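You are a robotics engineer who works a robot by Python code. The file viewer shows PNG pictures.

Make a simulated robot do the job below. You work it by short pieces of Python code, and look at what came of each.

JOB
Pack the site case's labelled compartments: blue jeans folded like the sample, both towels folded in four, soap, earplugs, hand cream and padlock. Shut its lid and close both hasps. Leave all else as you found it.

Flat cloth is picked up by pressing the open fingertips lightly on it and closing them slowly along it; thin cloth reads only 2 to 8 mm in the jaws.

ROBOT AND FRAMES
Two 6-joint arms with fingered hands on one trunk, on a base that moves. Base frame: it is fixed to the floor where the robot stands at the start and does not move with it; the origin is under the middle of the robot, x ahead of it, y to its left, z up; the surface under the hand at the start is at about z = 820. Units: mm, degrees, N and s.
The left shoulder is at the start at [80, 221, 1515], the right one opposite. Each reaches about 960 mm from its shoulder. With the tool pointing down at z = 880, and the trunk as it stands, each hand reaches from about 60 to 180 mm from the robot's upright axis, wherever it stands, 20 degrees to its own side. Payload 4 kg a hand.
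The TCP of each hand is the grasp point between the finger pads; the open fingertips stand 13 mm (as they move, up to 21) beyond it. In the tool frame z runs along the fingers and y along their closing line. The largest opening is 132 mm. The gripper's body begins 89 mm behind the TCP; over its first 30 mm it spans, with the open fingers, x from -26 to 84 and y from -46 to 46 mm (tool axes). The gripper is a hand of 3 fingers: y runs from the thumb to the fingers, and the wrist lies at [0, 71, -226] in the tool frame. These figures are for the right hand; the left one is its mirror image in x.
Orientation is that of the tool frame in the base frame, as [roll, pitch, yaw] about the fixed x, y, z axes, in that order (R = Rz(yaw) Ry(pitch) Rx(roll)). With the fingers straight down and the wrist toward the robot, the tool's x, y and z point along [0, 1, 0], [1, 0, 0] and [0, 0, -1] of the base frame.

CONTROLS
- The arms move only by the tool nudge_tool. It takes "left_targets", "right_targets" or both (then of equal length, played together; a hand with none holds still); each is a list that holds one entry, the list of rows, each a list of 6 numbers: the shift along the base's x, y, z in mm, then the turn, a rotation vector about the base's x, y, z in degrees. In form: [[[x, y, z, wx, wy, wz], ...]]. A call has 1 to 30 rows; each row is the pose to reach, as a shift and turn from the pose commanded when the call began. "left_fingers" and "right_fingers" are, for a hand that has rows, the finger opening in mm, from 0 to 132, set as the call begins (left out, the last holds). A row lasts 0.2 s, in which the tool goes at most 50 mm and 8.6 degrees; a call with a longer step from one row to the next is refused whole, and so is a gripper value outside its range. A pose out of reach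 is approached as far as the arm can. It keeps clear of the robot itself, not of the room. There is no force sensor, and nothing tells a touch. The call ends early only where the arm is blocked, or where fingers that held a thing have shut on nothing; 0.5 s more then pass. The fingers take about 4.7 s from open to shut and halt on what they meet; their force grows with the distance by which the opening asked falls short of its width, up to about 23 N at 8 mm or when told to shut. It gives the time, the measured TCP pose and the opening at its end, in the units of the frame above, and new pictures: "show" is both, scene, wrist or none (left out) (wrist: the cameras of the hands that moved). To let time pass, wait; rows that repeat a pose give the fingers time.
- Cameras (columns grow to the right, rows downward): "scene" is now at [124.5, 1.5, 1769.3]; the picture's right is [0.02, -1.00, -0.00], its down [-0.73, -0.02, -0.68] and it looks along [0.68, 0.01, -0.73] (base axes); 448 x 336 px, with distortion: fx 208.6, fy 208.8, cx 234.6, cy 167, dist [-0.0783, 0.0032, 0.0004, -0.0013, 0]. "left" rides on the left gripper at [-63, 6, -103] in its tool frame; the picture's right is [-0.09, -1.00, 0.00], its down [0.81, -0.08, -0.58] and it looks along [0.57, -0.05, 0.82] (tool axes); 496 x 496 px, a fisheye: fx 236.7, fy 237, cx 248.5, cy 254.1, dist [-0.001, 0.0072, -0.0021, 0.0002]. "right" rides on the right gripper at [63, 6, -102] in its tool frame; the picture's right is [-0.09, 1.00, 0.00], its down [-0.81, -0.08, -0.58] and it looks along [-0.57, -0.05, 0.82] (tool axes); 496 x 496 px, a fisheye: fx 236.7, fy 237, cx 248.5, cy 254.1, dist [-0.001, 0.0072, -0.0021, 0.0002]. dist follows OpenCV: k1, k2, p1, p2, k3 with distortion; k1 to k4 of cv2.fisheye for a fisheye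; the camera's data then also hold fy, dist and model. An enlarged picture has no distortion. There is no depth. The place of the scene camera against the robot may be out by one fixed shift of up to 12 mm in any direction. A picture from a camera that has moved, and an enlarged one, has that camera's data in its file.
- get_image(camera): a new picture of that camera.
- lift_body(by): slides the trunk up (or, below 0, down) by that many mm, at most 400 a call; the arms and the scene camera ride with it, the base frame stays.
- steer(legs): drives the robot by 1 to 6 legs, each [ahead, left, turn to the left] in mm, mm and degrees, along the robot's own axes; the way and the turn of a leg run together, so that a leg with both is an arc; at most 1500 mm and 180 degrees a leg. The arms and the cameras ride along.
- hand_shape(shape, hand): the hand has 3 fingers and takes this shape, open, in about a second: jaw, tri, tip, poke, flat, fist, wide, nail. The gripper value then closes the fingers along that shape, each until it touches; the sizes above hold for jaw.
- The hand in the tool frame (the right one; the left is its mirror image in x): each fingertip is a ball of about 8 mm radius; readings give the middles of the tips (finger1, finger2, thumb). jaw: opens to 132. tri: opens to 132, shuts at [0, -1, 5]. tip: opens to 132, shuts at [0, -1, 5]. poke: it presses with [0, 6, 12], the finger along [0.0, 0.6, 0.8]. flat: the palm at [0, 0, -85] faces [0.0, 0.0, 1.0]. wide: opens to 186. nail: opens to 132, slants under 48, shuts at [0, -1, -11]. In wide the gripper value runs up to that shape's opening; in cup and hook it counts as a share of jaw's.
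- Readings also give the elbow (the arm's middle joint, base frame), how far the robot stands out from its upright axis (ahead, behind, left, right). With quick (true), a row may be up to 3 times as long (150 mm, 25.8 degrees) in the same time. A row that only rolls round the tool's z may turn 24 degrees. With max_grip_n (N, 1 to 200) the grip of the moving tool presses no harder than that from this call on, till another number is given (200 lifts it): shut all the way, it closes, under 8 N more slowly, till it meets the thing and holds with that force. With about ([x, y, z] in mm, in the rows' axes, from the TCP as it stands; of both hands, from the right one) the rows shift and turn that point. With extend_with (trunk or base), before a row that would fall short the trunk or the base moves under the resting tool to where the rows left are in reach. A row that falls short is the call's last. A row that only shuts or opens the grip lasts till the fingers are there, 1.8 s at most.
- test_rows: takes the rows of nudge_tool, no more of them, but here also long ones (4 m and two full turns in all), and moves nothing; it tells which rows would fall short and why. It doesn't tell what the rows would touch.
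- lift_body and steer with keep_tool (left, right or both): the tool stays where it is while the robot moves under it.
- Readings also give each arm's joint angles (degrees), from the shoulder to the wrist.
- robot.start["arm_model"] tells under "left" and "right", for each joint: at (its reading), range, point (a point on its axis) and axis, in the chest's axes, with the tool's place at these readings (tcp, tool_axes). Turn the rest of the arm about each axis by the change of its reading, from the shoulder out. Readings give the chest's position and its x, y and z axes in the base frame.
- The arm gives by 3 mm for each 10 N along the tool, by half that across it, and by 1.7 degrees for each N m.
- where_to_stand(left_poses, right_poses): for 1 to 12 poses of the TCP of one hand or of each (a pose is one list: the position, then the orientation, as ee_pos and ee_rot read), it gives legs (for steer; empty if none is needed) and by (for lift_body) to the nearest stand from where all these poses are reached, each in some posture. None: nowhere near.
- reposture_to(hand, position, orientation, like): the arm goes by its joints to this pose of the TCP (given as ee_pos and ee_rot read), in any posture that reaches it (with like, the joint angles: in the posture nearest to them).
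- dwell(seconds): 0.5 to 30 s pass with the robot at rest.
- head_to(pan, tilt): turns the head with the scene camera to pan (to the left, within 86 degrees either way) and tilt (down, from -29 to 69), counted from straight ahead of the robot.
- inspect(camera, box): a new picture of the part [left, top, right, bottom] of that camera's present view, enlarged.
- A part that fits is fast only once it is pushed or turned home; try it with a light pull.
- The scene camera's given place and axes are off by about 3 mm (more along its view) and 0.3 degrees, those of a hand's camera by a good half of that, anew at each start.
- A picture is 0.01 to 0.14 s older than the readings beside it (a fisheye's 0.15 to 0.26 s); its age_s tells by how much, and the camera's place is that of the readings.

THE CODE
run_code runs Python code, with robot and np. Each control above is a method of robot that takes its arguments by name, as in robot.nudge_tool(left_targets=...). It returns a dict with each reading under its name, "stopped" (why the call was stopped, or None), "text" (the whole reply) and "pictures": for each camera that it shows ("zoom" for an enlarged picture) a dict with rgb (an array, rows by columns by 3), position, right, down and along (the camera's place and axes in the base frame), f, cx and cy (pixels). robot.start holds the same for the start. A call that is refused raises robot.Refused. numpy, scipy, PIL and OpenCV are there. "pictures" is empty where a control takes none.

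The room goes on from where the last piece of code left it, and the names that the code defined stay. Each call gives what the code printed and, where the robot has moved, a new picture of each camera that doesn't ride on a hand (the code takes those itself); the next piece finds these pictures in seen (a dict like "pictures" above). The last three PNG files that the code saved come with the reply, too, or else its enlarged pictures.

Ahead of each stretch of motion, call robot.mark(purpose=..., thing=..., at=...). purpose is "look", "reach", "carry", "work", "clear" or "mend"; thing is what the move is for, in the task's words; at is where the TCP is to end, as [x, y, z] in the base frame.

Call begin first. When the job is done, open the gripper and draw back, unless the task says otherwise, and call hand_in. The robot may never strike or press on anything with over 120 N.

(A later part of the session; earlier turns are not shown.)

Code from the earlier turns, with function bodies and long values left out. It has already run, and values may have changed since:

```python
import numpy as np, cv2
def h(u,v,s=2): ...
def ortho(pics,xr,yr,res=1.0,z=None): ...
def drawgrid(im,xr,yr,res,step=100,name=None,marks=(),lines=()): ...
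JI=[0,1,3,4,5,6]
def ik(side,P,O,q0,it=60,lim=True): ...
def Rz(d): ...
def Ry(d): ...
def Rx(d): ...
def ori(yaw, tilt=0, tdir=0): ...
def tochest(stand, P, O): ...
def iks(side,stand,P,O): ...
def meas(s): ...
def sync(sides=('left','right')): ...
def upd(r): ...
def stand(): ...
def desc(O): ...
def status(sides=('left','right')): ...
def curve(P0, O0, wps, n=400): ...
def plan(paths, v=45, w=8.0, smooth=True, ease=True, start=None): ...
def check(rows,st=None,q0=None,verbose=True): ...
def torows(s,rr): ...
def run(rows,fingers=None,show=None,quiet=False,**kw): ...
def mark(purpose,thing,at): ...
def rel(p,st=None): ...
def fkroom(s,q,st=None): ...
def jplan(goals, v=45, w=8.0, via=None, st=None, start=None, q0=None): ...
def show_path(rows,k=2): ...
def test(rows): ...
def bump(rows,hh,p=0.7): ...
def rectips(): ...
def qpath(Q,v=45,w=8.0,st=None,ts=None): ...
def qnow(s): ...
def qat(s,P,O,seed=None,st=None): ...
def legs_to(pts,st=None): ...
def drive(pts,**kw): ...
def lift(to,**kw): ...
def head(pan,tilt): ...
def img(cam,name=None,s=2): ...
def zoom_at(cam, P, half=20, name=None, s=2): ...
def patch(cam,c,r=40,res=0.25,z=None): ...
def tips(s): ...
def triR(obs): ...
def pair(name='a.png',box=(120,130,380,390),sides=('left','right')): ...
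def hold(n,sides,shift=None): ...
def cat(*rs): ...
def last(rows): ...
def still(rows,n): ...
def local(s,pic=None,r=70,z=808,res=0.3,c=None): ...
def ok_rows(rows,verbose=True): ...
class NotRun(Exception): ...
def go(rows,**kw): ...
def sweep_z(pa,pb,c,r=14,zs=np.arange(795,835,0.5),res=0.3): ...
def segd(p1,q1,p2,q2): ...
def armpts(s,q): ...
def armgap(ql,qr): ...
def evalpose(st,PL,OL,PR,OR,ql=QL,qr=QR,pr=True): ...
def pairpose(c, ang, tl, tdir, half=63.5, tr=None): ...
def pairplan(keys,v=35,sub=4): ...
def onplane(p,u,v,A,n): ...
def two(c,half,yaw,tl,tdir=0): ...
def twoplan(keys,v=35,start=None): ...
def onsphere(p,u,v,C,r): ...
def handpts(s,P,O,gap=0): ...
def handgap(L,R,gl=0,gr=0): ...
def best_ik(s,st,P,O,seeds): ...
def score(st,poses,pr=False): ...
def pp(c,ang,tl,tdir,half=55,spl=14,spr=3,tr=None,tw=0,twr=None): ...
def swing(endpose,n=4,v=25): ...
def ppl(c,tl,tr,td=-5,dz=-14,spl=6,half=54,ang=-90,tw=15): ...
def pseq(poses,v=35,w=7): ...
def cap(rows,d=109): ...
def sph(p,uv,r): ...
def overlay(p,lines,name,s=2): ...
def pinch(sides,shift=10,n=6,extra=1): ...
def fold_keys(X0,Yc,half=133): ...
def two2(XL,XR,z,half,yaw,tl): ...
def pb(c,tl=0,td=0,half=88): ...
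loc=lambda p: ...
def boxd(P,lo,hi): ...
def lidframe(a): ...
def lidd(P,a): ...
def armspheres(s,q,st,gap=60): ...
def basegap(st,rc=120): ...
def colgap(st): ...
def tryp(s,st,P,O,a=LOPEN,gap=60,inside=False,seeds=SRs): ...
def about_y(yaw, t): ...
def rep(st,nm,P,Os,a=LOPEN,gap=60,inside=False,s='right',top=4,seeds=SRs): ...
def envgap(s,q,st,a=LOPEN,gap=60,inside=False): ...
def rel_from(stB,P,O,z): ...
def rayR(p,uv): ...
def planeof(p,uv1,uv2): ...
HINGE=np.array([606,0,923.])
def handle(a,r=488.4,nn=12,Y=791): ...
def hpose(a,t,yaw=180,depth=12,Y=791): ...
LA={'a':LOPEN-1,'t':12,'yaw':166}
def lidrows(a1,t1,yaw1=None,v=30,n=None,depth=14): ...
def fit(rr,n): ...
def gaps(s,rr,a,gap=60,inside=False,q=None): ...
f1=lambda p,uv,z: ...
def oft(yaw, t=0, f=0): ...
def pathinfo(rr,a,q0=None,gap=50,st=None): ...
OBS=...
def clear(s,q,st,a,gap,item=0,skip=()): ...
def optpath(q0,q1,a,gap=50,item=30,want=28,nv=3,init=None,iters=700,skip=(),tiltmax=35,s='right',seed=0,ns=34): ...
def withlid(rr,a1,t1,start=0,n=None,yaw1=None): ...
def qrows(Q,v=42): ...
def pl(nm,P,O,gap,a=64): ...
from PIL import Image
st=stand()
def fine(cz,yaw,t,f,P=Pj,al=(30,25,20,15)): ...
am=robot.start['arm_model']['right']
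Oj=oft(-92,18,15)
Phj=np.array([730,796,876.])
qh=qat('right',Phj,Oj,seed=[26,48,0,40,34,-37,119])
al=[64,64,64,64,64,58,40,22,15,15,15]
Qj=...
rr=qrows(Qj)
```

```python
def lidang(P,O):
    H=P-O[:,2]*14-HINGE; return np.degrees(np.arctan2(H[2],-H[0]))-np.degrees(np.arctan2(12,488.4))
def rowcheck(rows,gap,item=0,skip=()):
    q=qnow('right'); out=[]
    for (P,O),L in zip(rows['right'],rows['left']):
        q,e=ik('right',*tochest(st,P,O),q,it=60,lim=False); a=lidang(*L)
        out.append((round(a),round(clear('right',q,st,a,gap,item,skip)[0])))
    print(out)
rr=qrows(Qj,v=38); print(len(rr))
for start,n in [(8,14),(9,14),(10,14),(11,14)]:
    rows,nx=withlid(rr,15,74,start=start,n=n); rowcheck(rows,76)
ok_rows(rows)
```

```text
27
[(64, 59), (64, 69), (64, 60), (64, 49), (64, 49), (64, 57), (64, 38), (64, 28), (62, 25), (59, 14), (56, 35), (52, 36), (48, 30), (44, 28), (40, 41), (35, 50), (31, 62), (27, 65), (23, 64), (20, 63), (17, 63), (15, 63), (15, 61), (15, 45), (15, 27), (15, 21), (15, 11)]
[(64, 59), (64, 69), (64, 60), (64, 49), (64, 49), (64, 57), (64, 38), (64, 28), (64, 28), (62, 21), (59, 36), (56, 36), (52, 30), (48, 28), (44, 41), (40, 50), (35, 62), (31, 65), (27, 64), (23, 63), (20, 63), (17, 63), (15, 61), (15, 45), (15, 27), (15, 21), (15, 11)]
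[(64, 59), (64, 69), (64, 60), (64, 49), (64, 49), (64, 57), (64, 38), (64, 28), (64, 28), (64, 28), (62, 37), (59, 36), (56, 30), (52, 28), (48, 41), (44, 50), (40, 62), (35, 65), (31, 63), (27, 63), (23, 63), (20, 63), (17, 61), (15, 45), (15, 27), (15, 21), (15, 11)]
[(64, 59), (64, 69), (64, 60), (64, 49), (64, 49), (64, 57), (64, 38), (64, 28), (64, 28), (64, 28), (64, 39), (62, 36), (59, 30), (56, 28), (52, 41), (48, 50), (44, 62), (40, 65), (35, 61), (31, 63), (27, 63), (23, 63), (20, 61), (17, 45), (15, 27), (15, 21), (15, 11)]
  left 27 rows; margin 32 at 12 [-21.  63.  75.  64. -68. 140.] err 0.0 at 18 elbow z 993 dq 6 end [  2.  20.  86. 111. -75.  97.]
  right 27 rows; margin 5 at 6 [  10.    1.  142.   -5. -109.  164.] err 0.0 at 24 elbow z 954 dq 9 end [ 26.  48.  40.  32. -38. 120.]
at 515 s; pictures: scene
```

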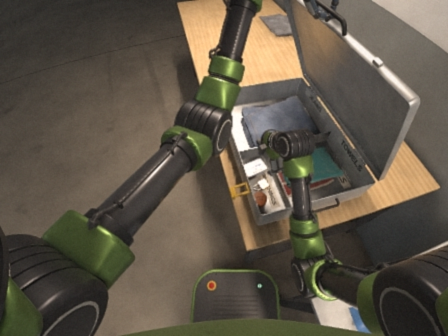

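```python
rows,nx=withlid(rr,18,73,start=10,n=14); rowcheck(rows,76)
mark('reach','hand cream',(735,806,840))
r=go(rows,fingers={'right':80}); LA.update(nx)
p=img('right','r.png'); pJ=p; pl_=img('left','l.png')
xr2=[660,810]; yr2=[730,880]
Image.fromarray(np.array(drawgrid(ortho([p],xr2,yr2,0.25,856.5),xr2,yr2,0.25,20,marks=tips('right')))).save('o.png')
```

```text
[(64, 59), (64, 69), (64, 60), (64, 49), (64, 49), (64, 57), (64, 38), (64, 28), (64, 28), (64, 28), (62, 37), (59, 36), (56, 30), (53, 28), (49, 41), (45, 50), (41, 62), (37, 65), (33, 62), (29, 63), (26, 63), (23, 63), (20, 61), (18, 45), (18, 27), (18, 21), (18, 11)]
  left 27 rows; margin 32 at 11 [-21.  64.  75.  64. -68. 140.] err 0.0 at 18 elbow z 996 dq 5 end [  2.  21.  89. 109. -73. 101.]
  right 27 rows; margin 5 at 6 [  10.    1.  142.   -5. -109.  164.] err 0.0 at 24 elbow z 954 dq 9 end [ 26.  48.  40.  32. -38. 120.]
t 520.7 stand [  -2.9  169.9   74.9 1330.4] stopped None
  left [ 160.1  790.7 1083.1] yaw 166 tilt 73 dir 0 gap 0.0 off [ 1.5 -0.3  1.9] q [  1.  20.  91. 108. -72. 102.]
  right [729.7 795.3 873.7] yaw -92 tilt 23 dir 37 gap 77.7 off [-0.3 -0.7 -2.3] q [ 26.  46.  45.  32. -40. 121.]
at 521 s; pictures: scene, r.png, l.png, o.png
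```

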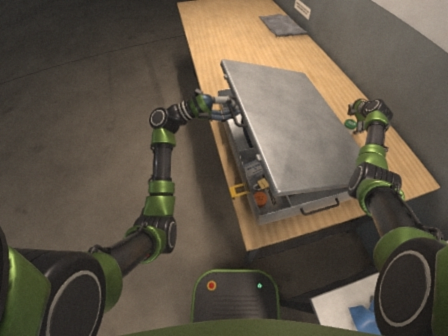

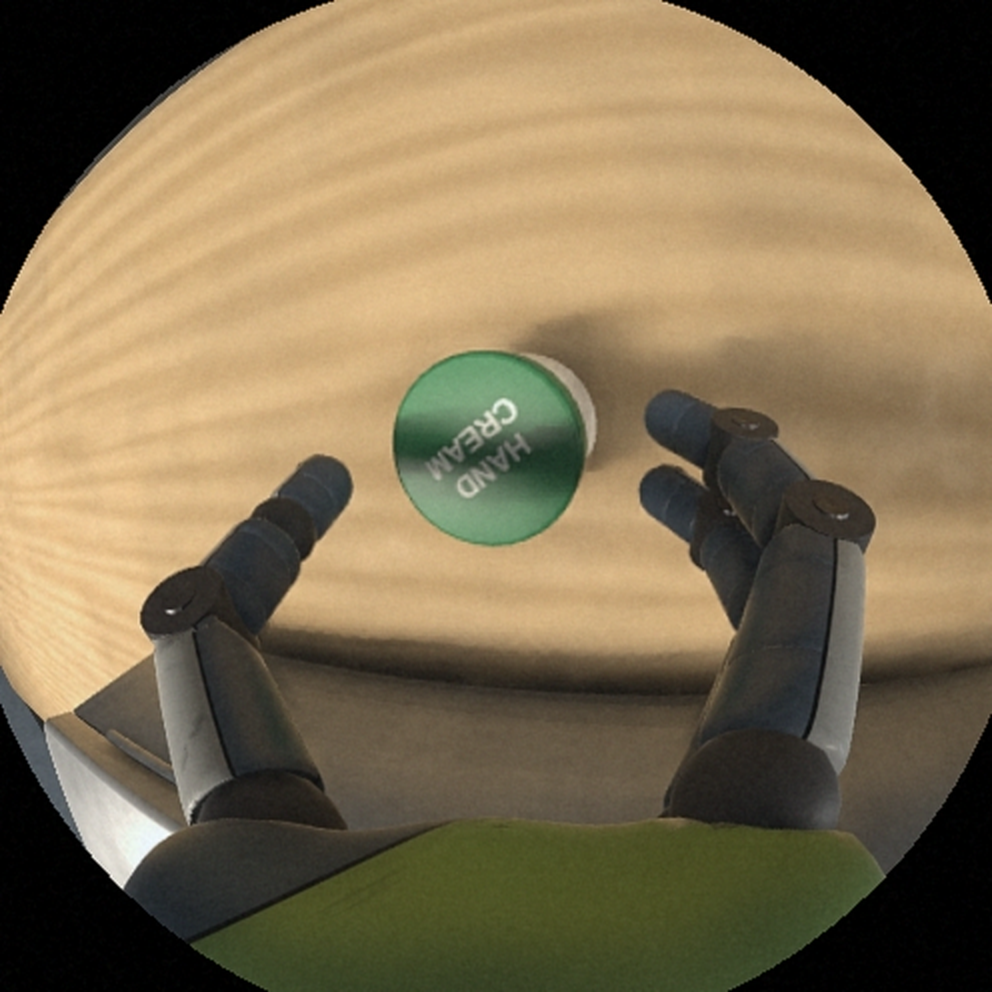

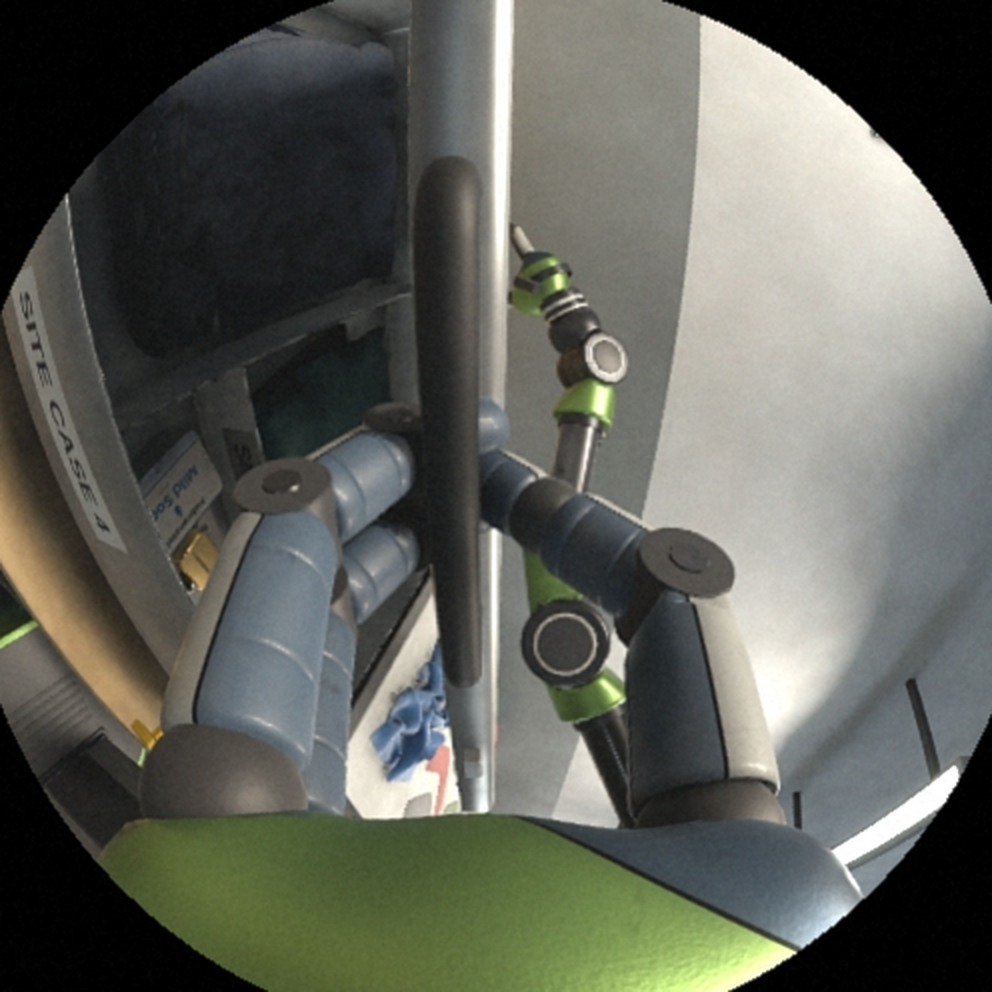

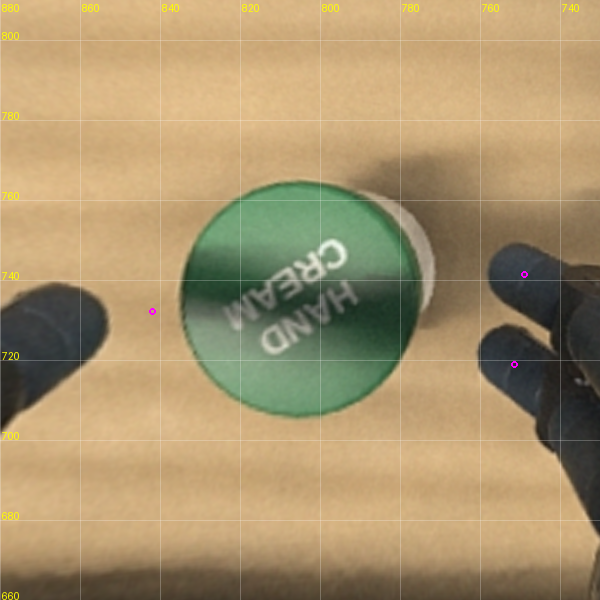

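```python
Pg=np.array([734.5,806.5,842.5])
mark('reach','hand cream',Pg)
rows=plan({'right':[((733.5,804.5,857),Oj),(Pg,Oj)]},v=[14,9])
r=run(rows)
print(tips('right'))
p=img('right','r.png')
```

```text
t 522.2 stand [  -2.9  169.9   74.9 1330.4] stopped None
  right [735.9 807.7 839.2] yaw -92 tilt 23 dir 37 gap 77.7 off [ 1.4  1.2 -3.3] q [ 26.  54.  23.  43. -29. 107.]
[[747.6 761.3 826.1]
 [725.1 763.9 818.1]
 [738.4 854.2 847.7]]
at 522 s; pictures: scene, r.png
```

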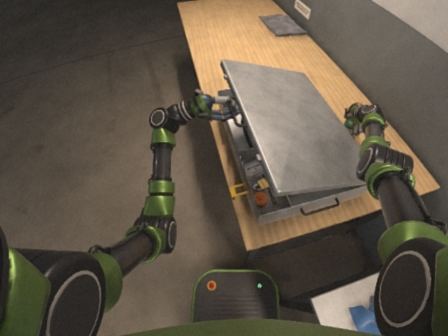

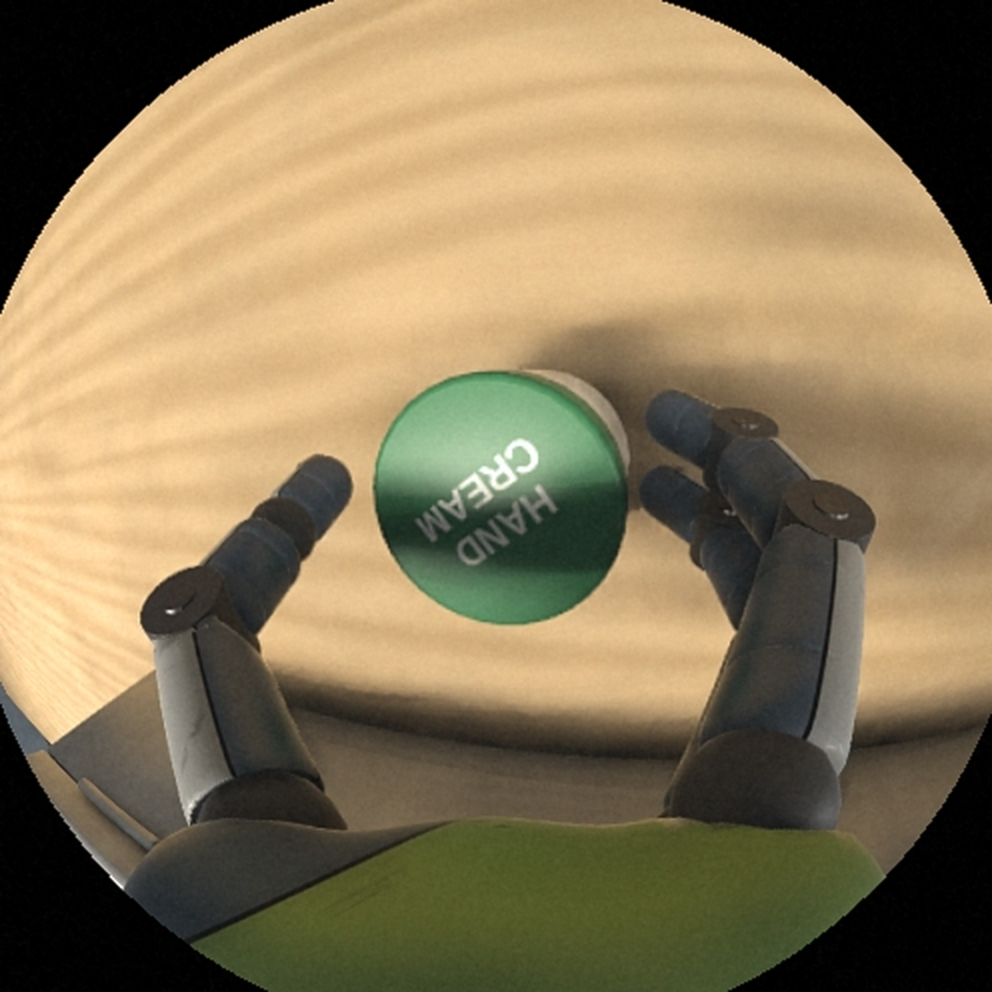

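```python
r=run(hold(1,['right']),fingers={'right':42},max_grip_n=12)
print(tips('right')); Gj=meas('right')
mark('carry','hand cream',(249,577,843))
r=run(plan({'right':[((734,803,858),Oj),((733,785,878),Oj)]},v=[10,22]))
p=img('right','r.png'); print(tips('right'))
```

```text
t 523.6 stand [  -2.9  169.9   74.9 1330.4] stopped None
  right [735.9 807.5 839.5] yaw -92 tilt 23 dir 37 gap 54.1 off [ 1.4  1.  -3. ] q [ 26.  54.  23.  43. -29. 107.]
[[747.8 774.5 829.5]
 [725.1 773.7 821.7]
 [737.8 843.1 844.4]]
t 525.4 stand [  -2.9  169.9   74.9 1330.4] stopped None
  right [732.6 784.2 877.5] yaw -92 tilt 23 dir 37 gap 53.9 off [-0.4 -0.8 -0.5] q [ 27.  44.  49.  31. -42. 122.]
[[744.4 751.3 867.4]
 [721.8 750.5 859.7]
 [734.5 819.8 882.5]]
at 525 s; pictures: scene, r.png
```

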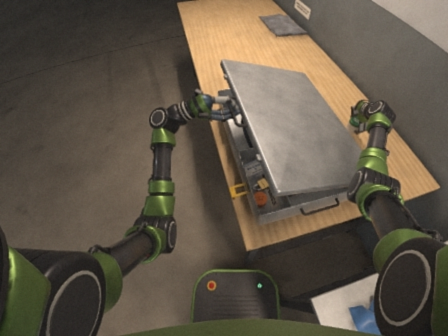

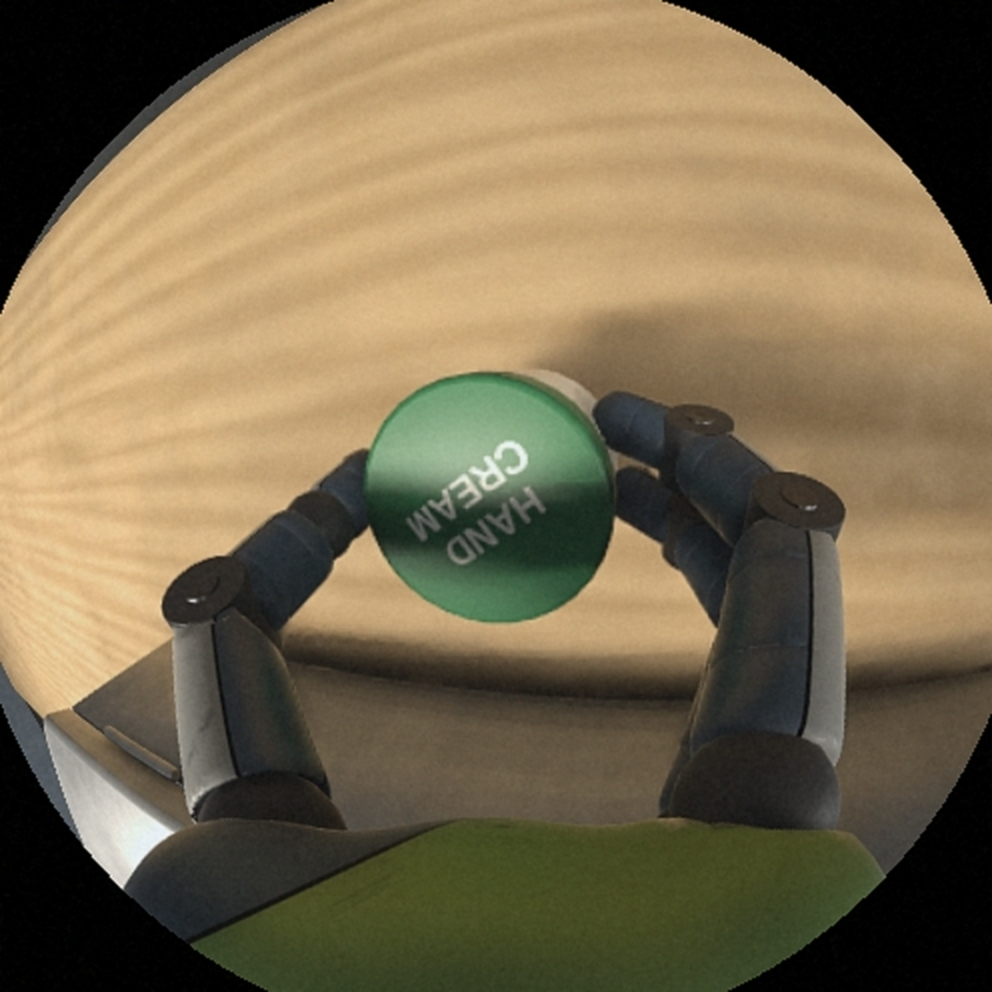

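```python
OBS.pop('cream',None)
Op=oft(-77,17,14); Ph=np.array([243,584,908.])
q,e=ik('right',*tochest(st,Ph,Op),[-19,-10,0,130,-5,-65,167],it=200,lim=False); print(q.round(),e)
Op=oft(-75,17,14)
qh=qat('right',Ph,Op,seed=q); print(qh.round())
al=[18,18,22,38,56,64,64,64,64,64,64]
Qj2=optpath(qnow('right'),qh,al,gap=55,item=43,init=[[41,35,68,42,-62,134],[56,13,108,28,-87,150],[44,-4,141,9,-109,160],[6,5,144,-3,-108,166]],iters=1400,ns=44)
rr=qrows(Qj2,v=38); print(len(rr))
for start,n in [(2,14),(3,14),(4,13)]:
    rows,nx=withlid(rr,64,48,start=start,n=n); rowcheck(rows,55,43)
```

```text
[-20. -13.   0. 134.  -7. -65. 168.] 0.0015893267906302037
[-19. -13.   0. 134.  -4. -65. 165.]
cost 629 clearance 12 margin 4 ends 29 6
   [ 27.  46.  44.  32. -40. 121.] [733. 785. 878.] tilt 23
   [ 42.  35.  71.  32. -77. 136.] [728. 588. 881.] tilt 4
   [ 52.  12. 108.  20. -98. 154.] [624. 387. 879.] tilt 12
   [  39.   -7.  133.   -3. -107.  163.] [479. 322. 893.] tilt 23
   [   9.    4.  143.   -8. -111.  168.] [ 407.  476. 1002.] tilt 12
   [-19. -13. 134.  -4. -65. 165.] [243. 584. 908.] tilt 22
28
[(18, 29), (18, 28), (20, 28), (23, 28), (26, 30), (29, 33), (33, 33), (37, 32), (41, 31), (45, 29), (49, 30), (53, 33), (56, 38), (59, 36), (62, 43), (64, 54), (64, 51), (64, 36), (64, 28), (64, 28), (64, 27), (64, 34), (64, 33), (64, 35), (64, 43), (64, 36), (64, 14), (64, 6)]
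[(18, 29), (18, 28), (18, 28), (20, 28), (23, 30), (26, 33), (29, 33), (33, 32), (37, 31), (41, 29), (45, 30), (49, 33), (53, 38), (56, 36), (59, 43), (62, 54), (64, 51), (64, 36), (64, 28), (64, 28), (64, 27), (64, 34), (64, 33), (64, 35), (64, 43), (64, 36), (64, 14), (64, 6)]
[(18, 29), (18, 28), (18, 28), (18, 28), (20, 30), (23, 33), (26, 33), (30, 32), (34, 31), (39, 29), (43, 30), (48, 33), (52, 38), (56, 36), (59, 43), (62, 54), (64, 51), (64, 36), (64, 28), (64, 28), (64, 27), (64, 34), (64, 33), (64, 35), (64, 43), (64, 36), (64, 14), (64, 6)]
at 525 s; pictures: none, as the robot has not moved
```

```python
Ph=np.array([245,582,922.]); qh=qat('right',Ph,Op,seed=qh)
Qj2=optpath(qnow('right'),qh,al,gap=55,item=43,init=list(Qj2[1:-1]),iters=500,ns=44)
rr=qrows(Qj2,v=38); rows,nx=withlid(rr,64,48,start=3,n=14); rowcheck(rows,55,43)
mark('carry','hand cream',(249,577,843))
r=go(rows); LA.update(nx)
p=img('right','r.png'); pH=p
xr=[140,300]; yr=[470,700]
a=np.array(drawgrid(ortho([p],xr,yr,0.3,804),xr,yr,0.3,20)); b=np.array(drawgrid(ortho([p],xr,yr,0.3,834),xr,yr,0.3,20,marks=tips('right')))
Image.fromarray(np.vstack([a,b])).save('o.png')
```

```text
cost 591 clearance 22 margin 4 ends 29 15
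   [ 27.  46.  44.  32. -40. 121.] [733. 785. 878.] tilt 23
   [ 42.  35.  70.  32. -75. 138.] [727. 594. 881.] tilt 5
   [ 52.  12. 108.  20. -96. 155.] [627. 392. 880.] tilt 11
   [  37.   -6.  132.    1. -105.  162.] [476. 347. 889.] tilt 21
   [  11.    3.  143.   -9. -111.  167.] [417. 465. 998.] tilt 13
   [-19. -13. 136.  -4. -67. 164.] [245. 582. 922.] tilt 22
[(18, 29), (18, 28), (18, 28), (20, 29), (23, 31), (26, 33), (29, 33), (33, 33), (37, 32), (41, 28), (45, 31), (49, 32), (53, 33), (56, 37), (59, 44), (62, 49), (64, 36), (64, 30), (64, 29), (64, 29), (64, 30), (64, 27), (64, 29), (64, 37), (64, 38), (64, 23), (64, 15)]
  left 27 rows; margin 32 at 14 [-21.  64.  75.  64. -68. 140.] err 0.0 at 9 elbow z 996 dq 5 end [-24.  70.  66.  61. -67. 139.]
  right 27 rows; margin 4 at 20 [  10.    3.  143.   -9. -111.  167.] err 0.0 at 1 elbow z 954 dq 8 end [-19. -13. 136.  -4. -67. 164.]
t 532.1 stand [  -2.9  169.9   74.9 1330.4] stopped None
  left [ 412.4  791.9 1357.8] yaw 174 tilt 48 dir 0 gap 0.0 off [-0.7  0.9 -0.1] q [-24.  69.  69.  60. -68. 141.]
  right [244.1 581.2 921.8] yaw -75 tilt 22 dir 53 gap 53.9 off [-0.9 -0.8 -0.2] q [-20. -14. 138.  -5. -68. 165.]
at 532 s; pictures: scene, r.png, o.png
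```

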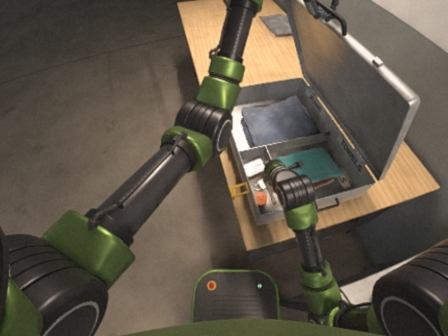

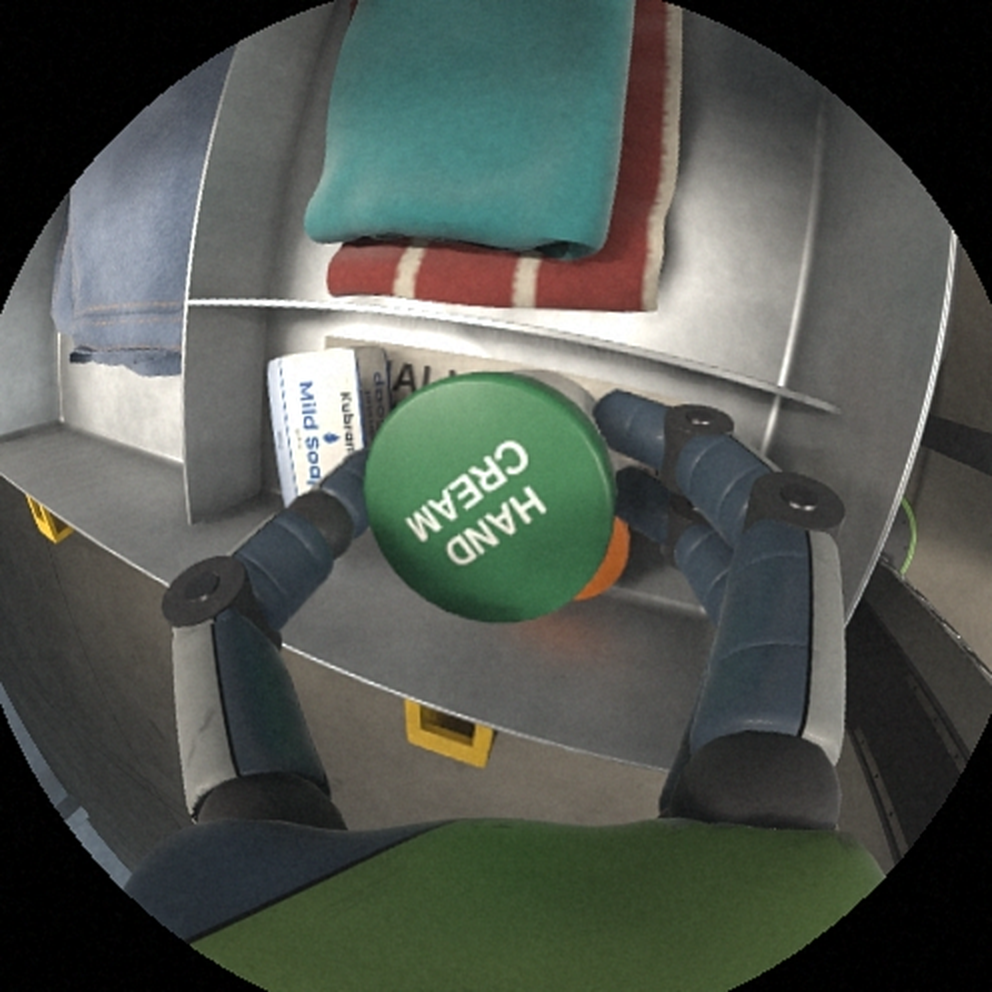

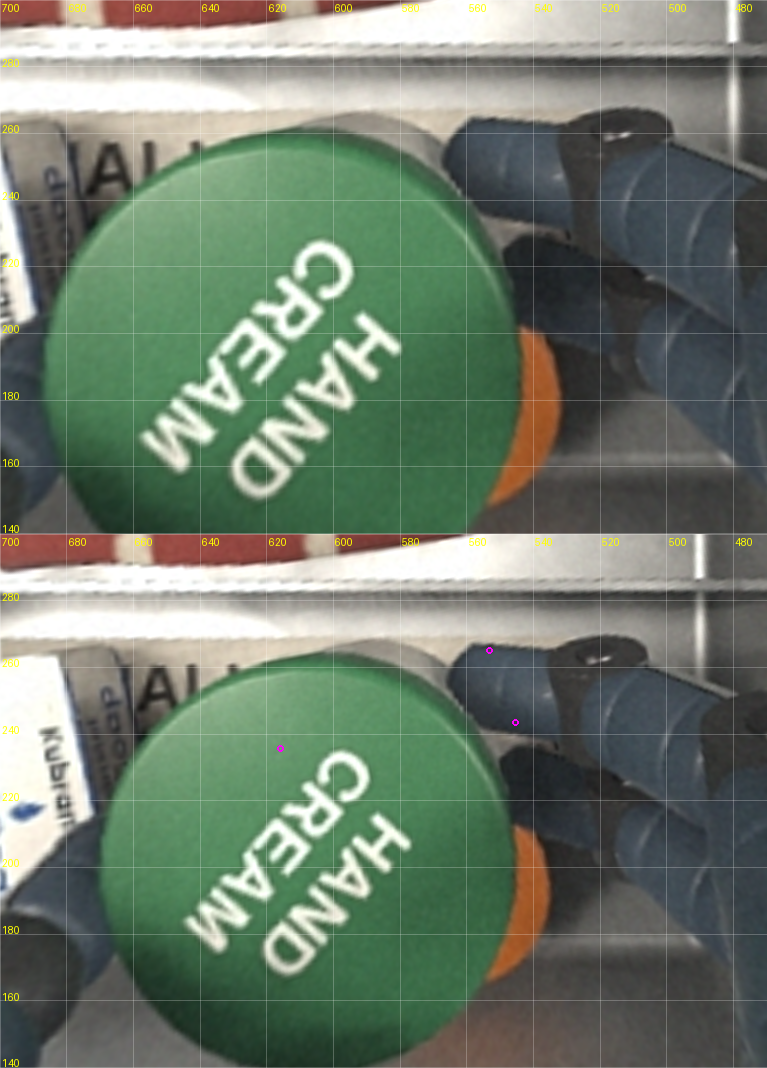

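```python
xr=[195,300]; yr=[525,645]
a=np.array(drawgrid(ortho([pH],xr,yr,0.25,938.8),xr,yr,0.25,10,marks=tips('right'))); b=np.array(drawgrid(ortho([pH],xr,yr,0.25,883.5),xr,yr,0.25,10))
Image.fromarray(np.hstack([a,b])).save('o.png')
for yaw in (-75,-78):
  for P in [(249,578,843),(249,578,870)]:
    O=oft(yaw,17,14); q,e=ik('right',*tochest(st,np.array(P,float),O),[-19,-17,0,127,-5,-52,166],it=200,lim=False); print(yaw,P,q[JI].round(),{k:round(v) for k,v in envgap('right',q,st,64,62,True).items() if v<80})
```

```text
-75 (249, 578, 843) [-18. -18. 126.  -4. -52. 165.] {'white': 47, 'case': -2}
-75 (249, 578, 870) [-18. -17. 130.  -4. -57. 164.] {'white': 46, 'case': -2}
-78 (249, 578, 843) [-20. -18. 126.  -9. -53. 170.] {'white': 45, 'case': 1}
-78 (249, 578, 870) [-20. -17. 130.  -8. -58. 169.] {'white': 45, 'case': 1}
at 532 s; pictures: o.png
```

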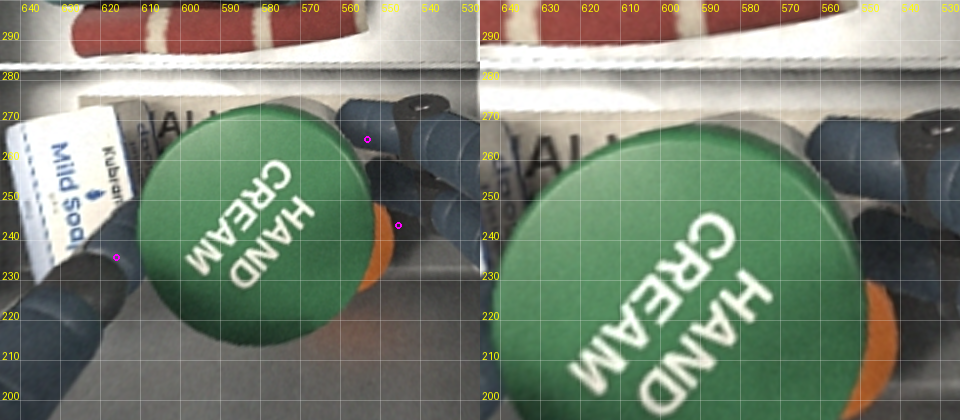

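```python
Op=oft(-77,17,14); Pp=np.array([250,578.7,843.3])
mark('carry','hand cream',Pp)
rows=plan({'right':[((249.3,579,884),Op),((250,578.7,858),Op),(Pp,Op)]},v=[22,14,8])
r=run(rows)
print(tips('right'))
p=img('right','r.png')
```

```text
t 534.0 stand [  -2.9  169.9   74.9 1330.4] stopped None
  right [249.2 578.2 843.6] yaw -77 tilt 22 dir 51 gap 53.9 off [-0.8 -0.5  0.3] q [-20. -19. 128.  -8. -53. 168.]
[[269.  549.3 833.9]
 [247.2 542.5 826.6]
 [241.8 613.2 847.9]]
at 534 s; pictures: scene, r.png
```

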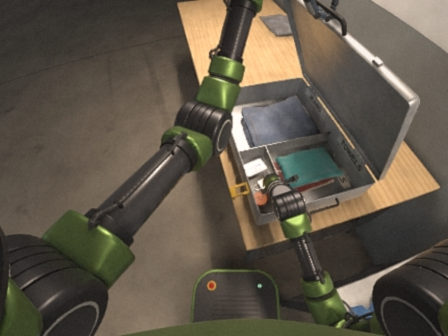

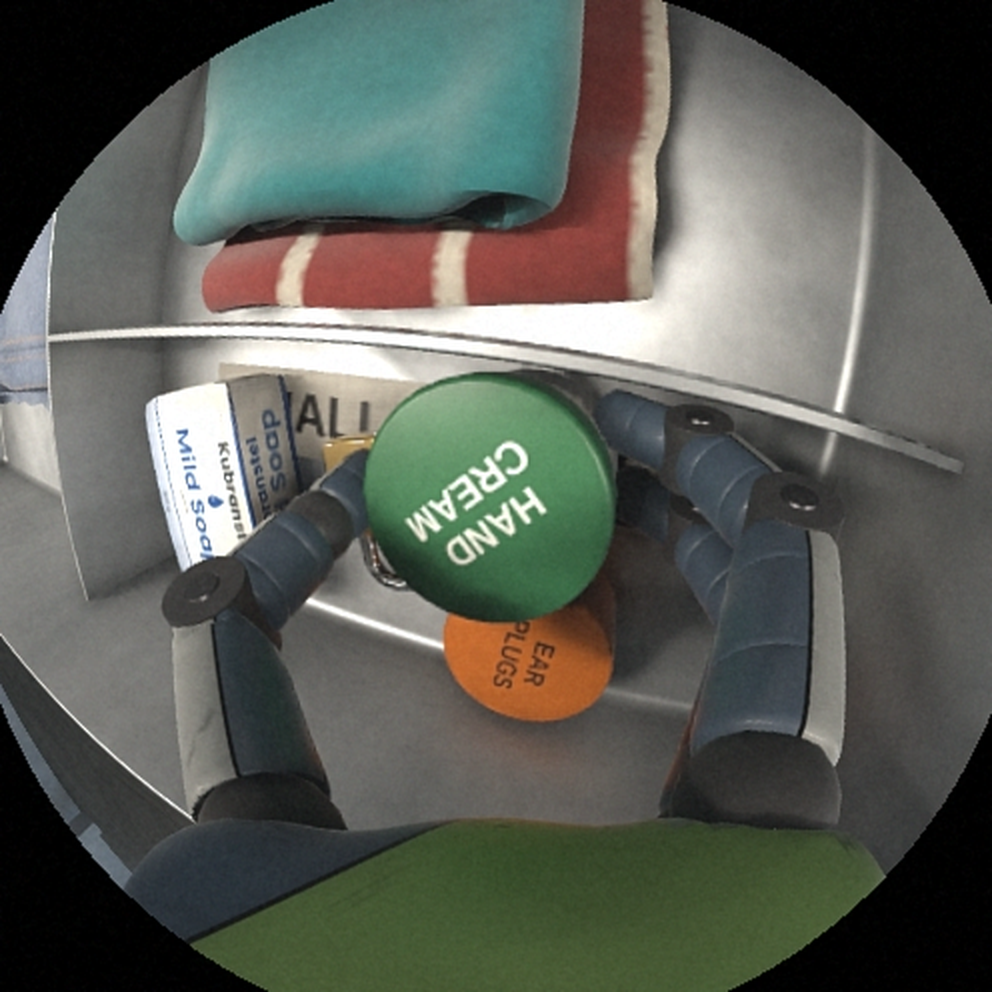

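```python
mark('clear','hand cream',(215,585,960))
r=run(hold(2,['right']),fingers={'right':67})
print(tips('right'))
r=run(plan({'right':[((249.3,578.7,865),Op),((247,579,895),Op),((222,585,950),oft(-75,12,9))]},v=[12,20,32]))
p=img('right','r.png'); pA=p
z=zoom_at('scene',[230,640,830],45,'z.png')
```

```text
t 535.3 stand [  -2.9  169.9   74.9 1330.4] stopped None
  right [249.3 577.9 843.3] yaw -77 tilt 22 dir 51 gap 66.9 off [-0.7 -0.8  0. ] q [-20. -19. 128.  -8. -52. 168.]
[[271.5 542.5 832.3]
 [248.6 537.2 824.7]
 [240.8 619.6 849.8]]
t 537.1 stand [  -2.9  169.9   74.9 1330.4] stopped None
  right [221.9 584.2 950. ] yaw -75 tilt 15 dir 51 gap 66.9 off [-0.1 -0.8  0. ] q [-21.  -6. 139.  -3. -82. 166.]
at 537 s; pictures: scene, r.png, z.png
```

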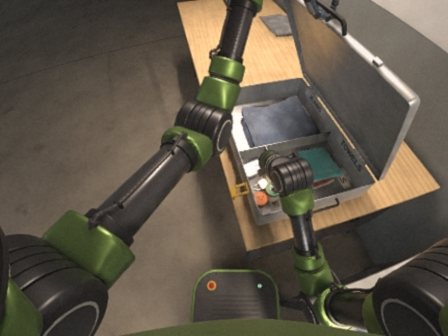

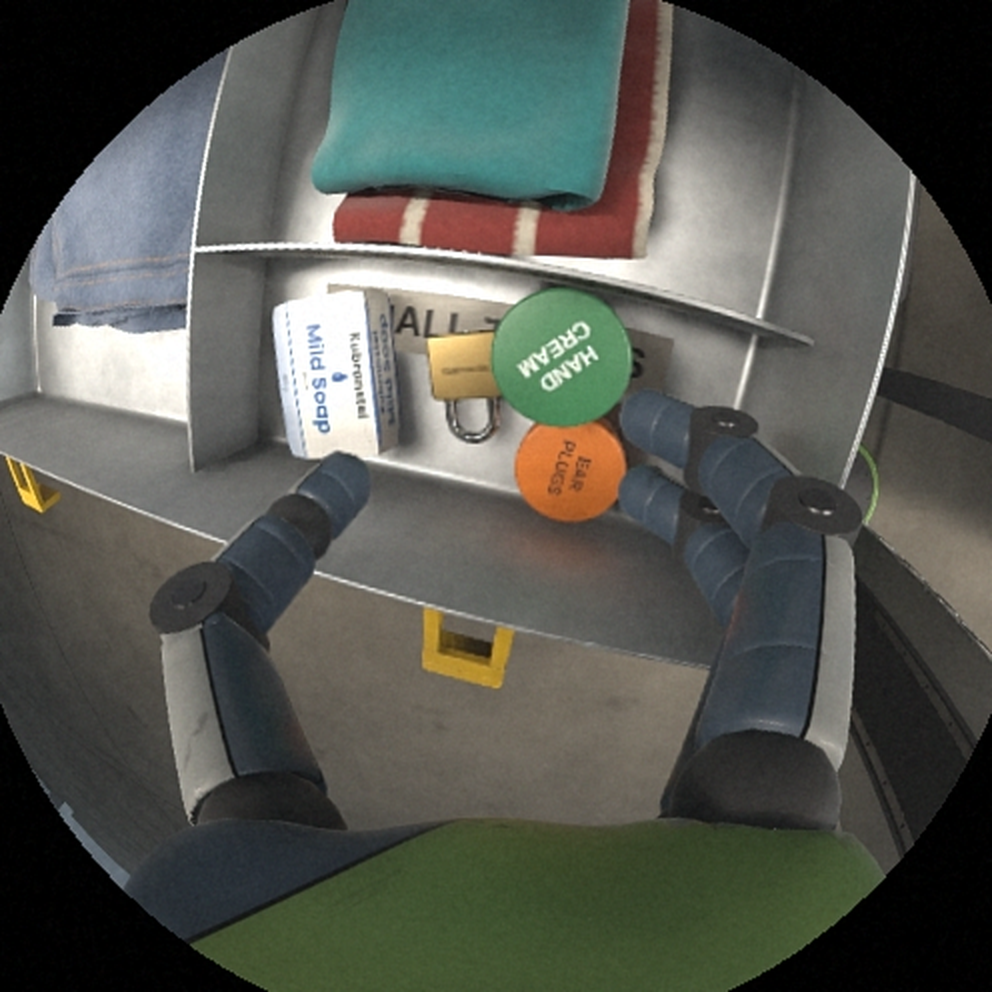

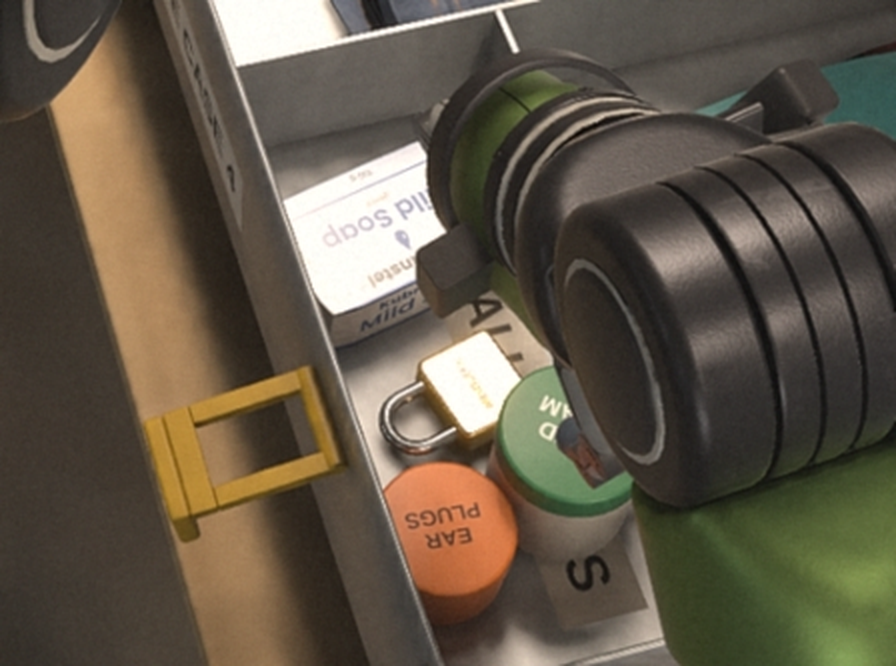

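```python
z1=zoom_at('scene',[125,588,895],20,'z1.png')
z2=zoom_at('right',[130,588,895],45,'z2.png')
u,n=lidframe(64); Pc=HINGE+u*452+n*12+[0,588,0]; print(Pc)
z3=zoom_at('scene',Pc,20,'z3.png')
```

```text
[ 418.6  588.  1334.5]
at 537 s; pictures: z1.png, z2.png, z3.png
```

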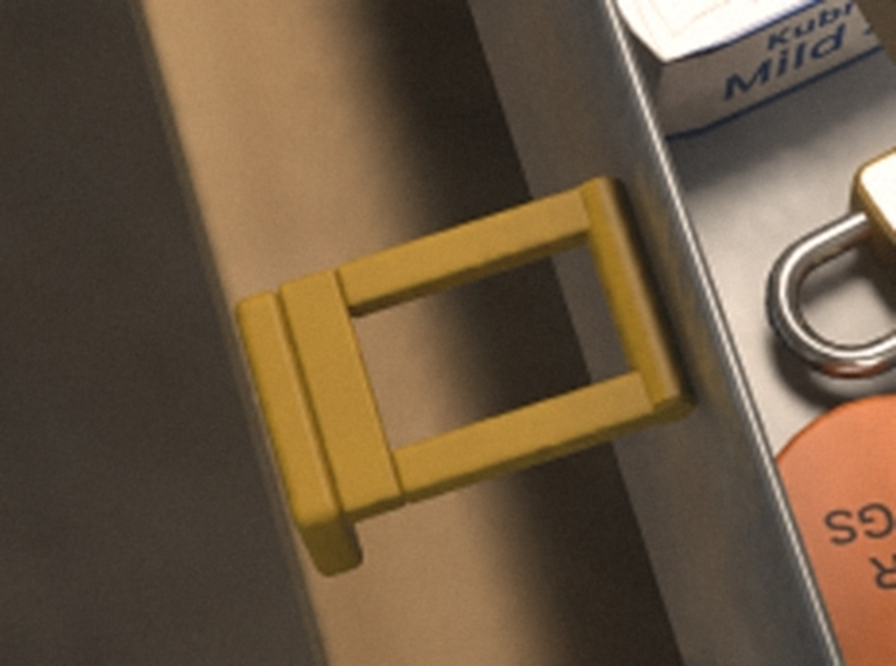

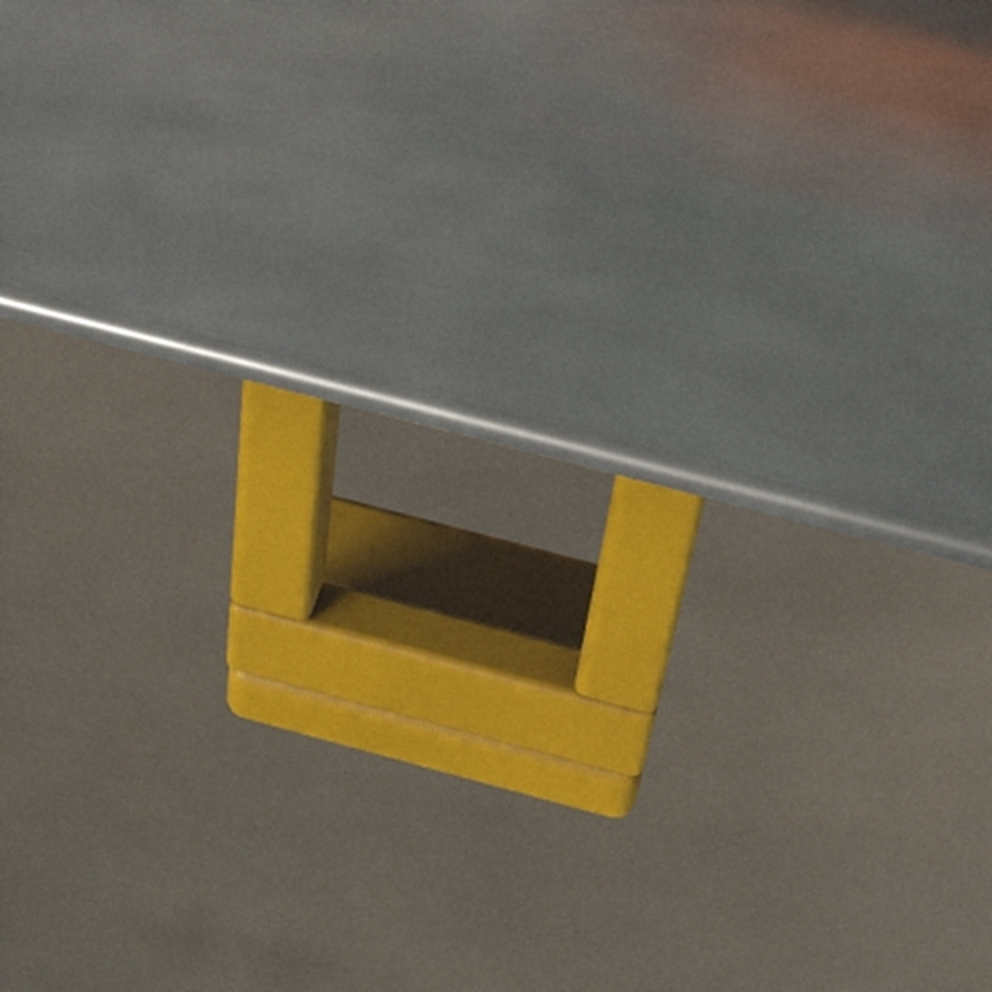

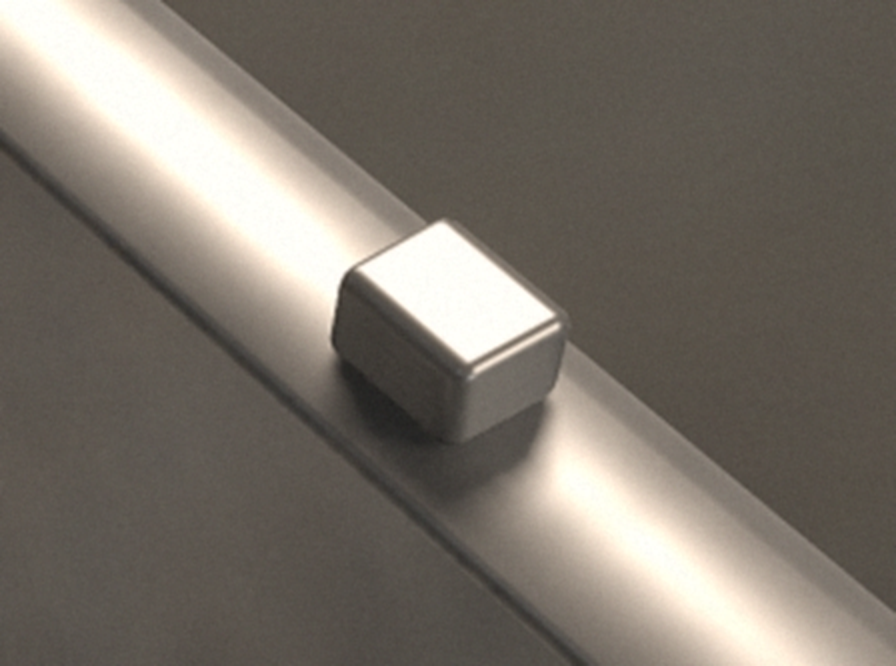

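```python
for nm,a_,b_ in [('tipL',(240,302),(232,712)),('tipR',(303,530),(622,815)),('juncL',(335,270),(230,603)),('juncR',(405,497),(655,712)),('winL',(352,316),(313,615)),('winR',(392,453),(578,688))]:
    try: print(nm,triR([(z1,*h(*a_)),(z2,*h(*b_))]))
    except Exception as e: print(nm,triR([(z1,h(*a_)),(z2,h(*b_))]))
for z in (890,895,900,905):
    print(z,[f1(z1,uv,z)[:2] for uv in [(240,302),(303,530),(600,183),(680,400)]],[f1(z2,uv,z)[:2] for uv in [(232,712),(622,815),(230,603),(655,712)]])
```

```text
tipL (array([ 93.1, 607.8, 893.1]), [3.1, 3.1])
tipR (array([ 92.3, 568.2, 891.2]), [4.1, 4.1])
juncL (array([109.2, 608.4, 895.7]), [3.4, 3.4])
juncR (array([109. , 567.7, 894.5]), [3.8, 3.8])
winL (array([109.6, 600.5, 894.7]), [3.7, 3.7])
winR (array([109.2, 575.3, 894.5]), [3.5, 3.5])
890 [array([ 93.9, 605.9]), array([ 93.6, 564.5]), array([156.8, 611.5]), array([158. , 570.5])] [array([ 88. , 611.5]), array([ 88.3, 571.9]), array([101.7, 613.1]), array([102.1, 571. ])]
895 [array([ 93.4, 603.5]), array([ 93.1, 562.4]), array([155.9, 609.1]), array([157. , 568.3])] [array([ 93.2, 610.4]), array([ 93.5, 571.9]), array([106.5, 611.9]), array([106.9, 571.1])]
900 [array([ 92.9, 601.1]), array([ 92.6, 560.3]), array([154.9, 606.6]), array([156. , 566.2])] [array([ 98.5, 609.2]), array([ 98.7, 571.9]), array([111.3, 610.7]), array([111.7, 571.1])]
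905 [array([ 92.4, 598.7]), array([ 92.1, 558.2]), array([153.9, 604.2]), array([155. , 564.1])] [array([103.7, 608.1]), array([104. , 571.9]), array([116.1, 609.5]), array([116.5, 571.1])]
at 537 s; pictures: none, as the robot has not moved
```

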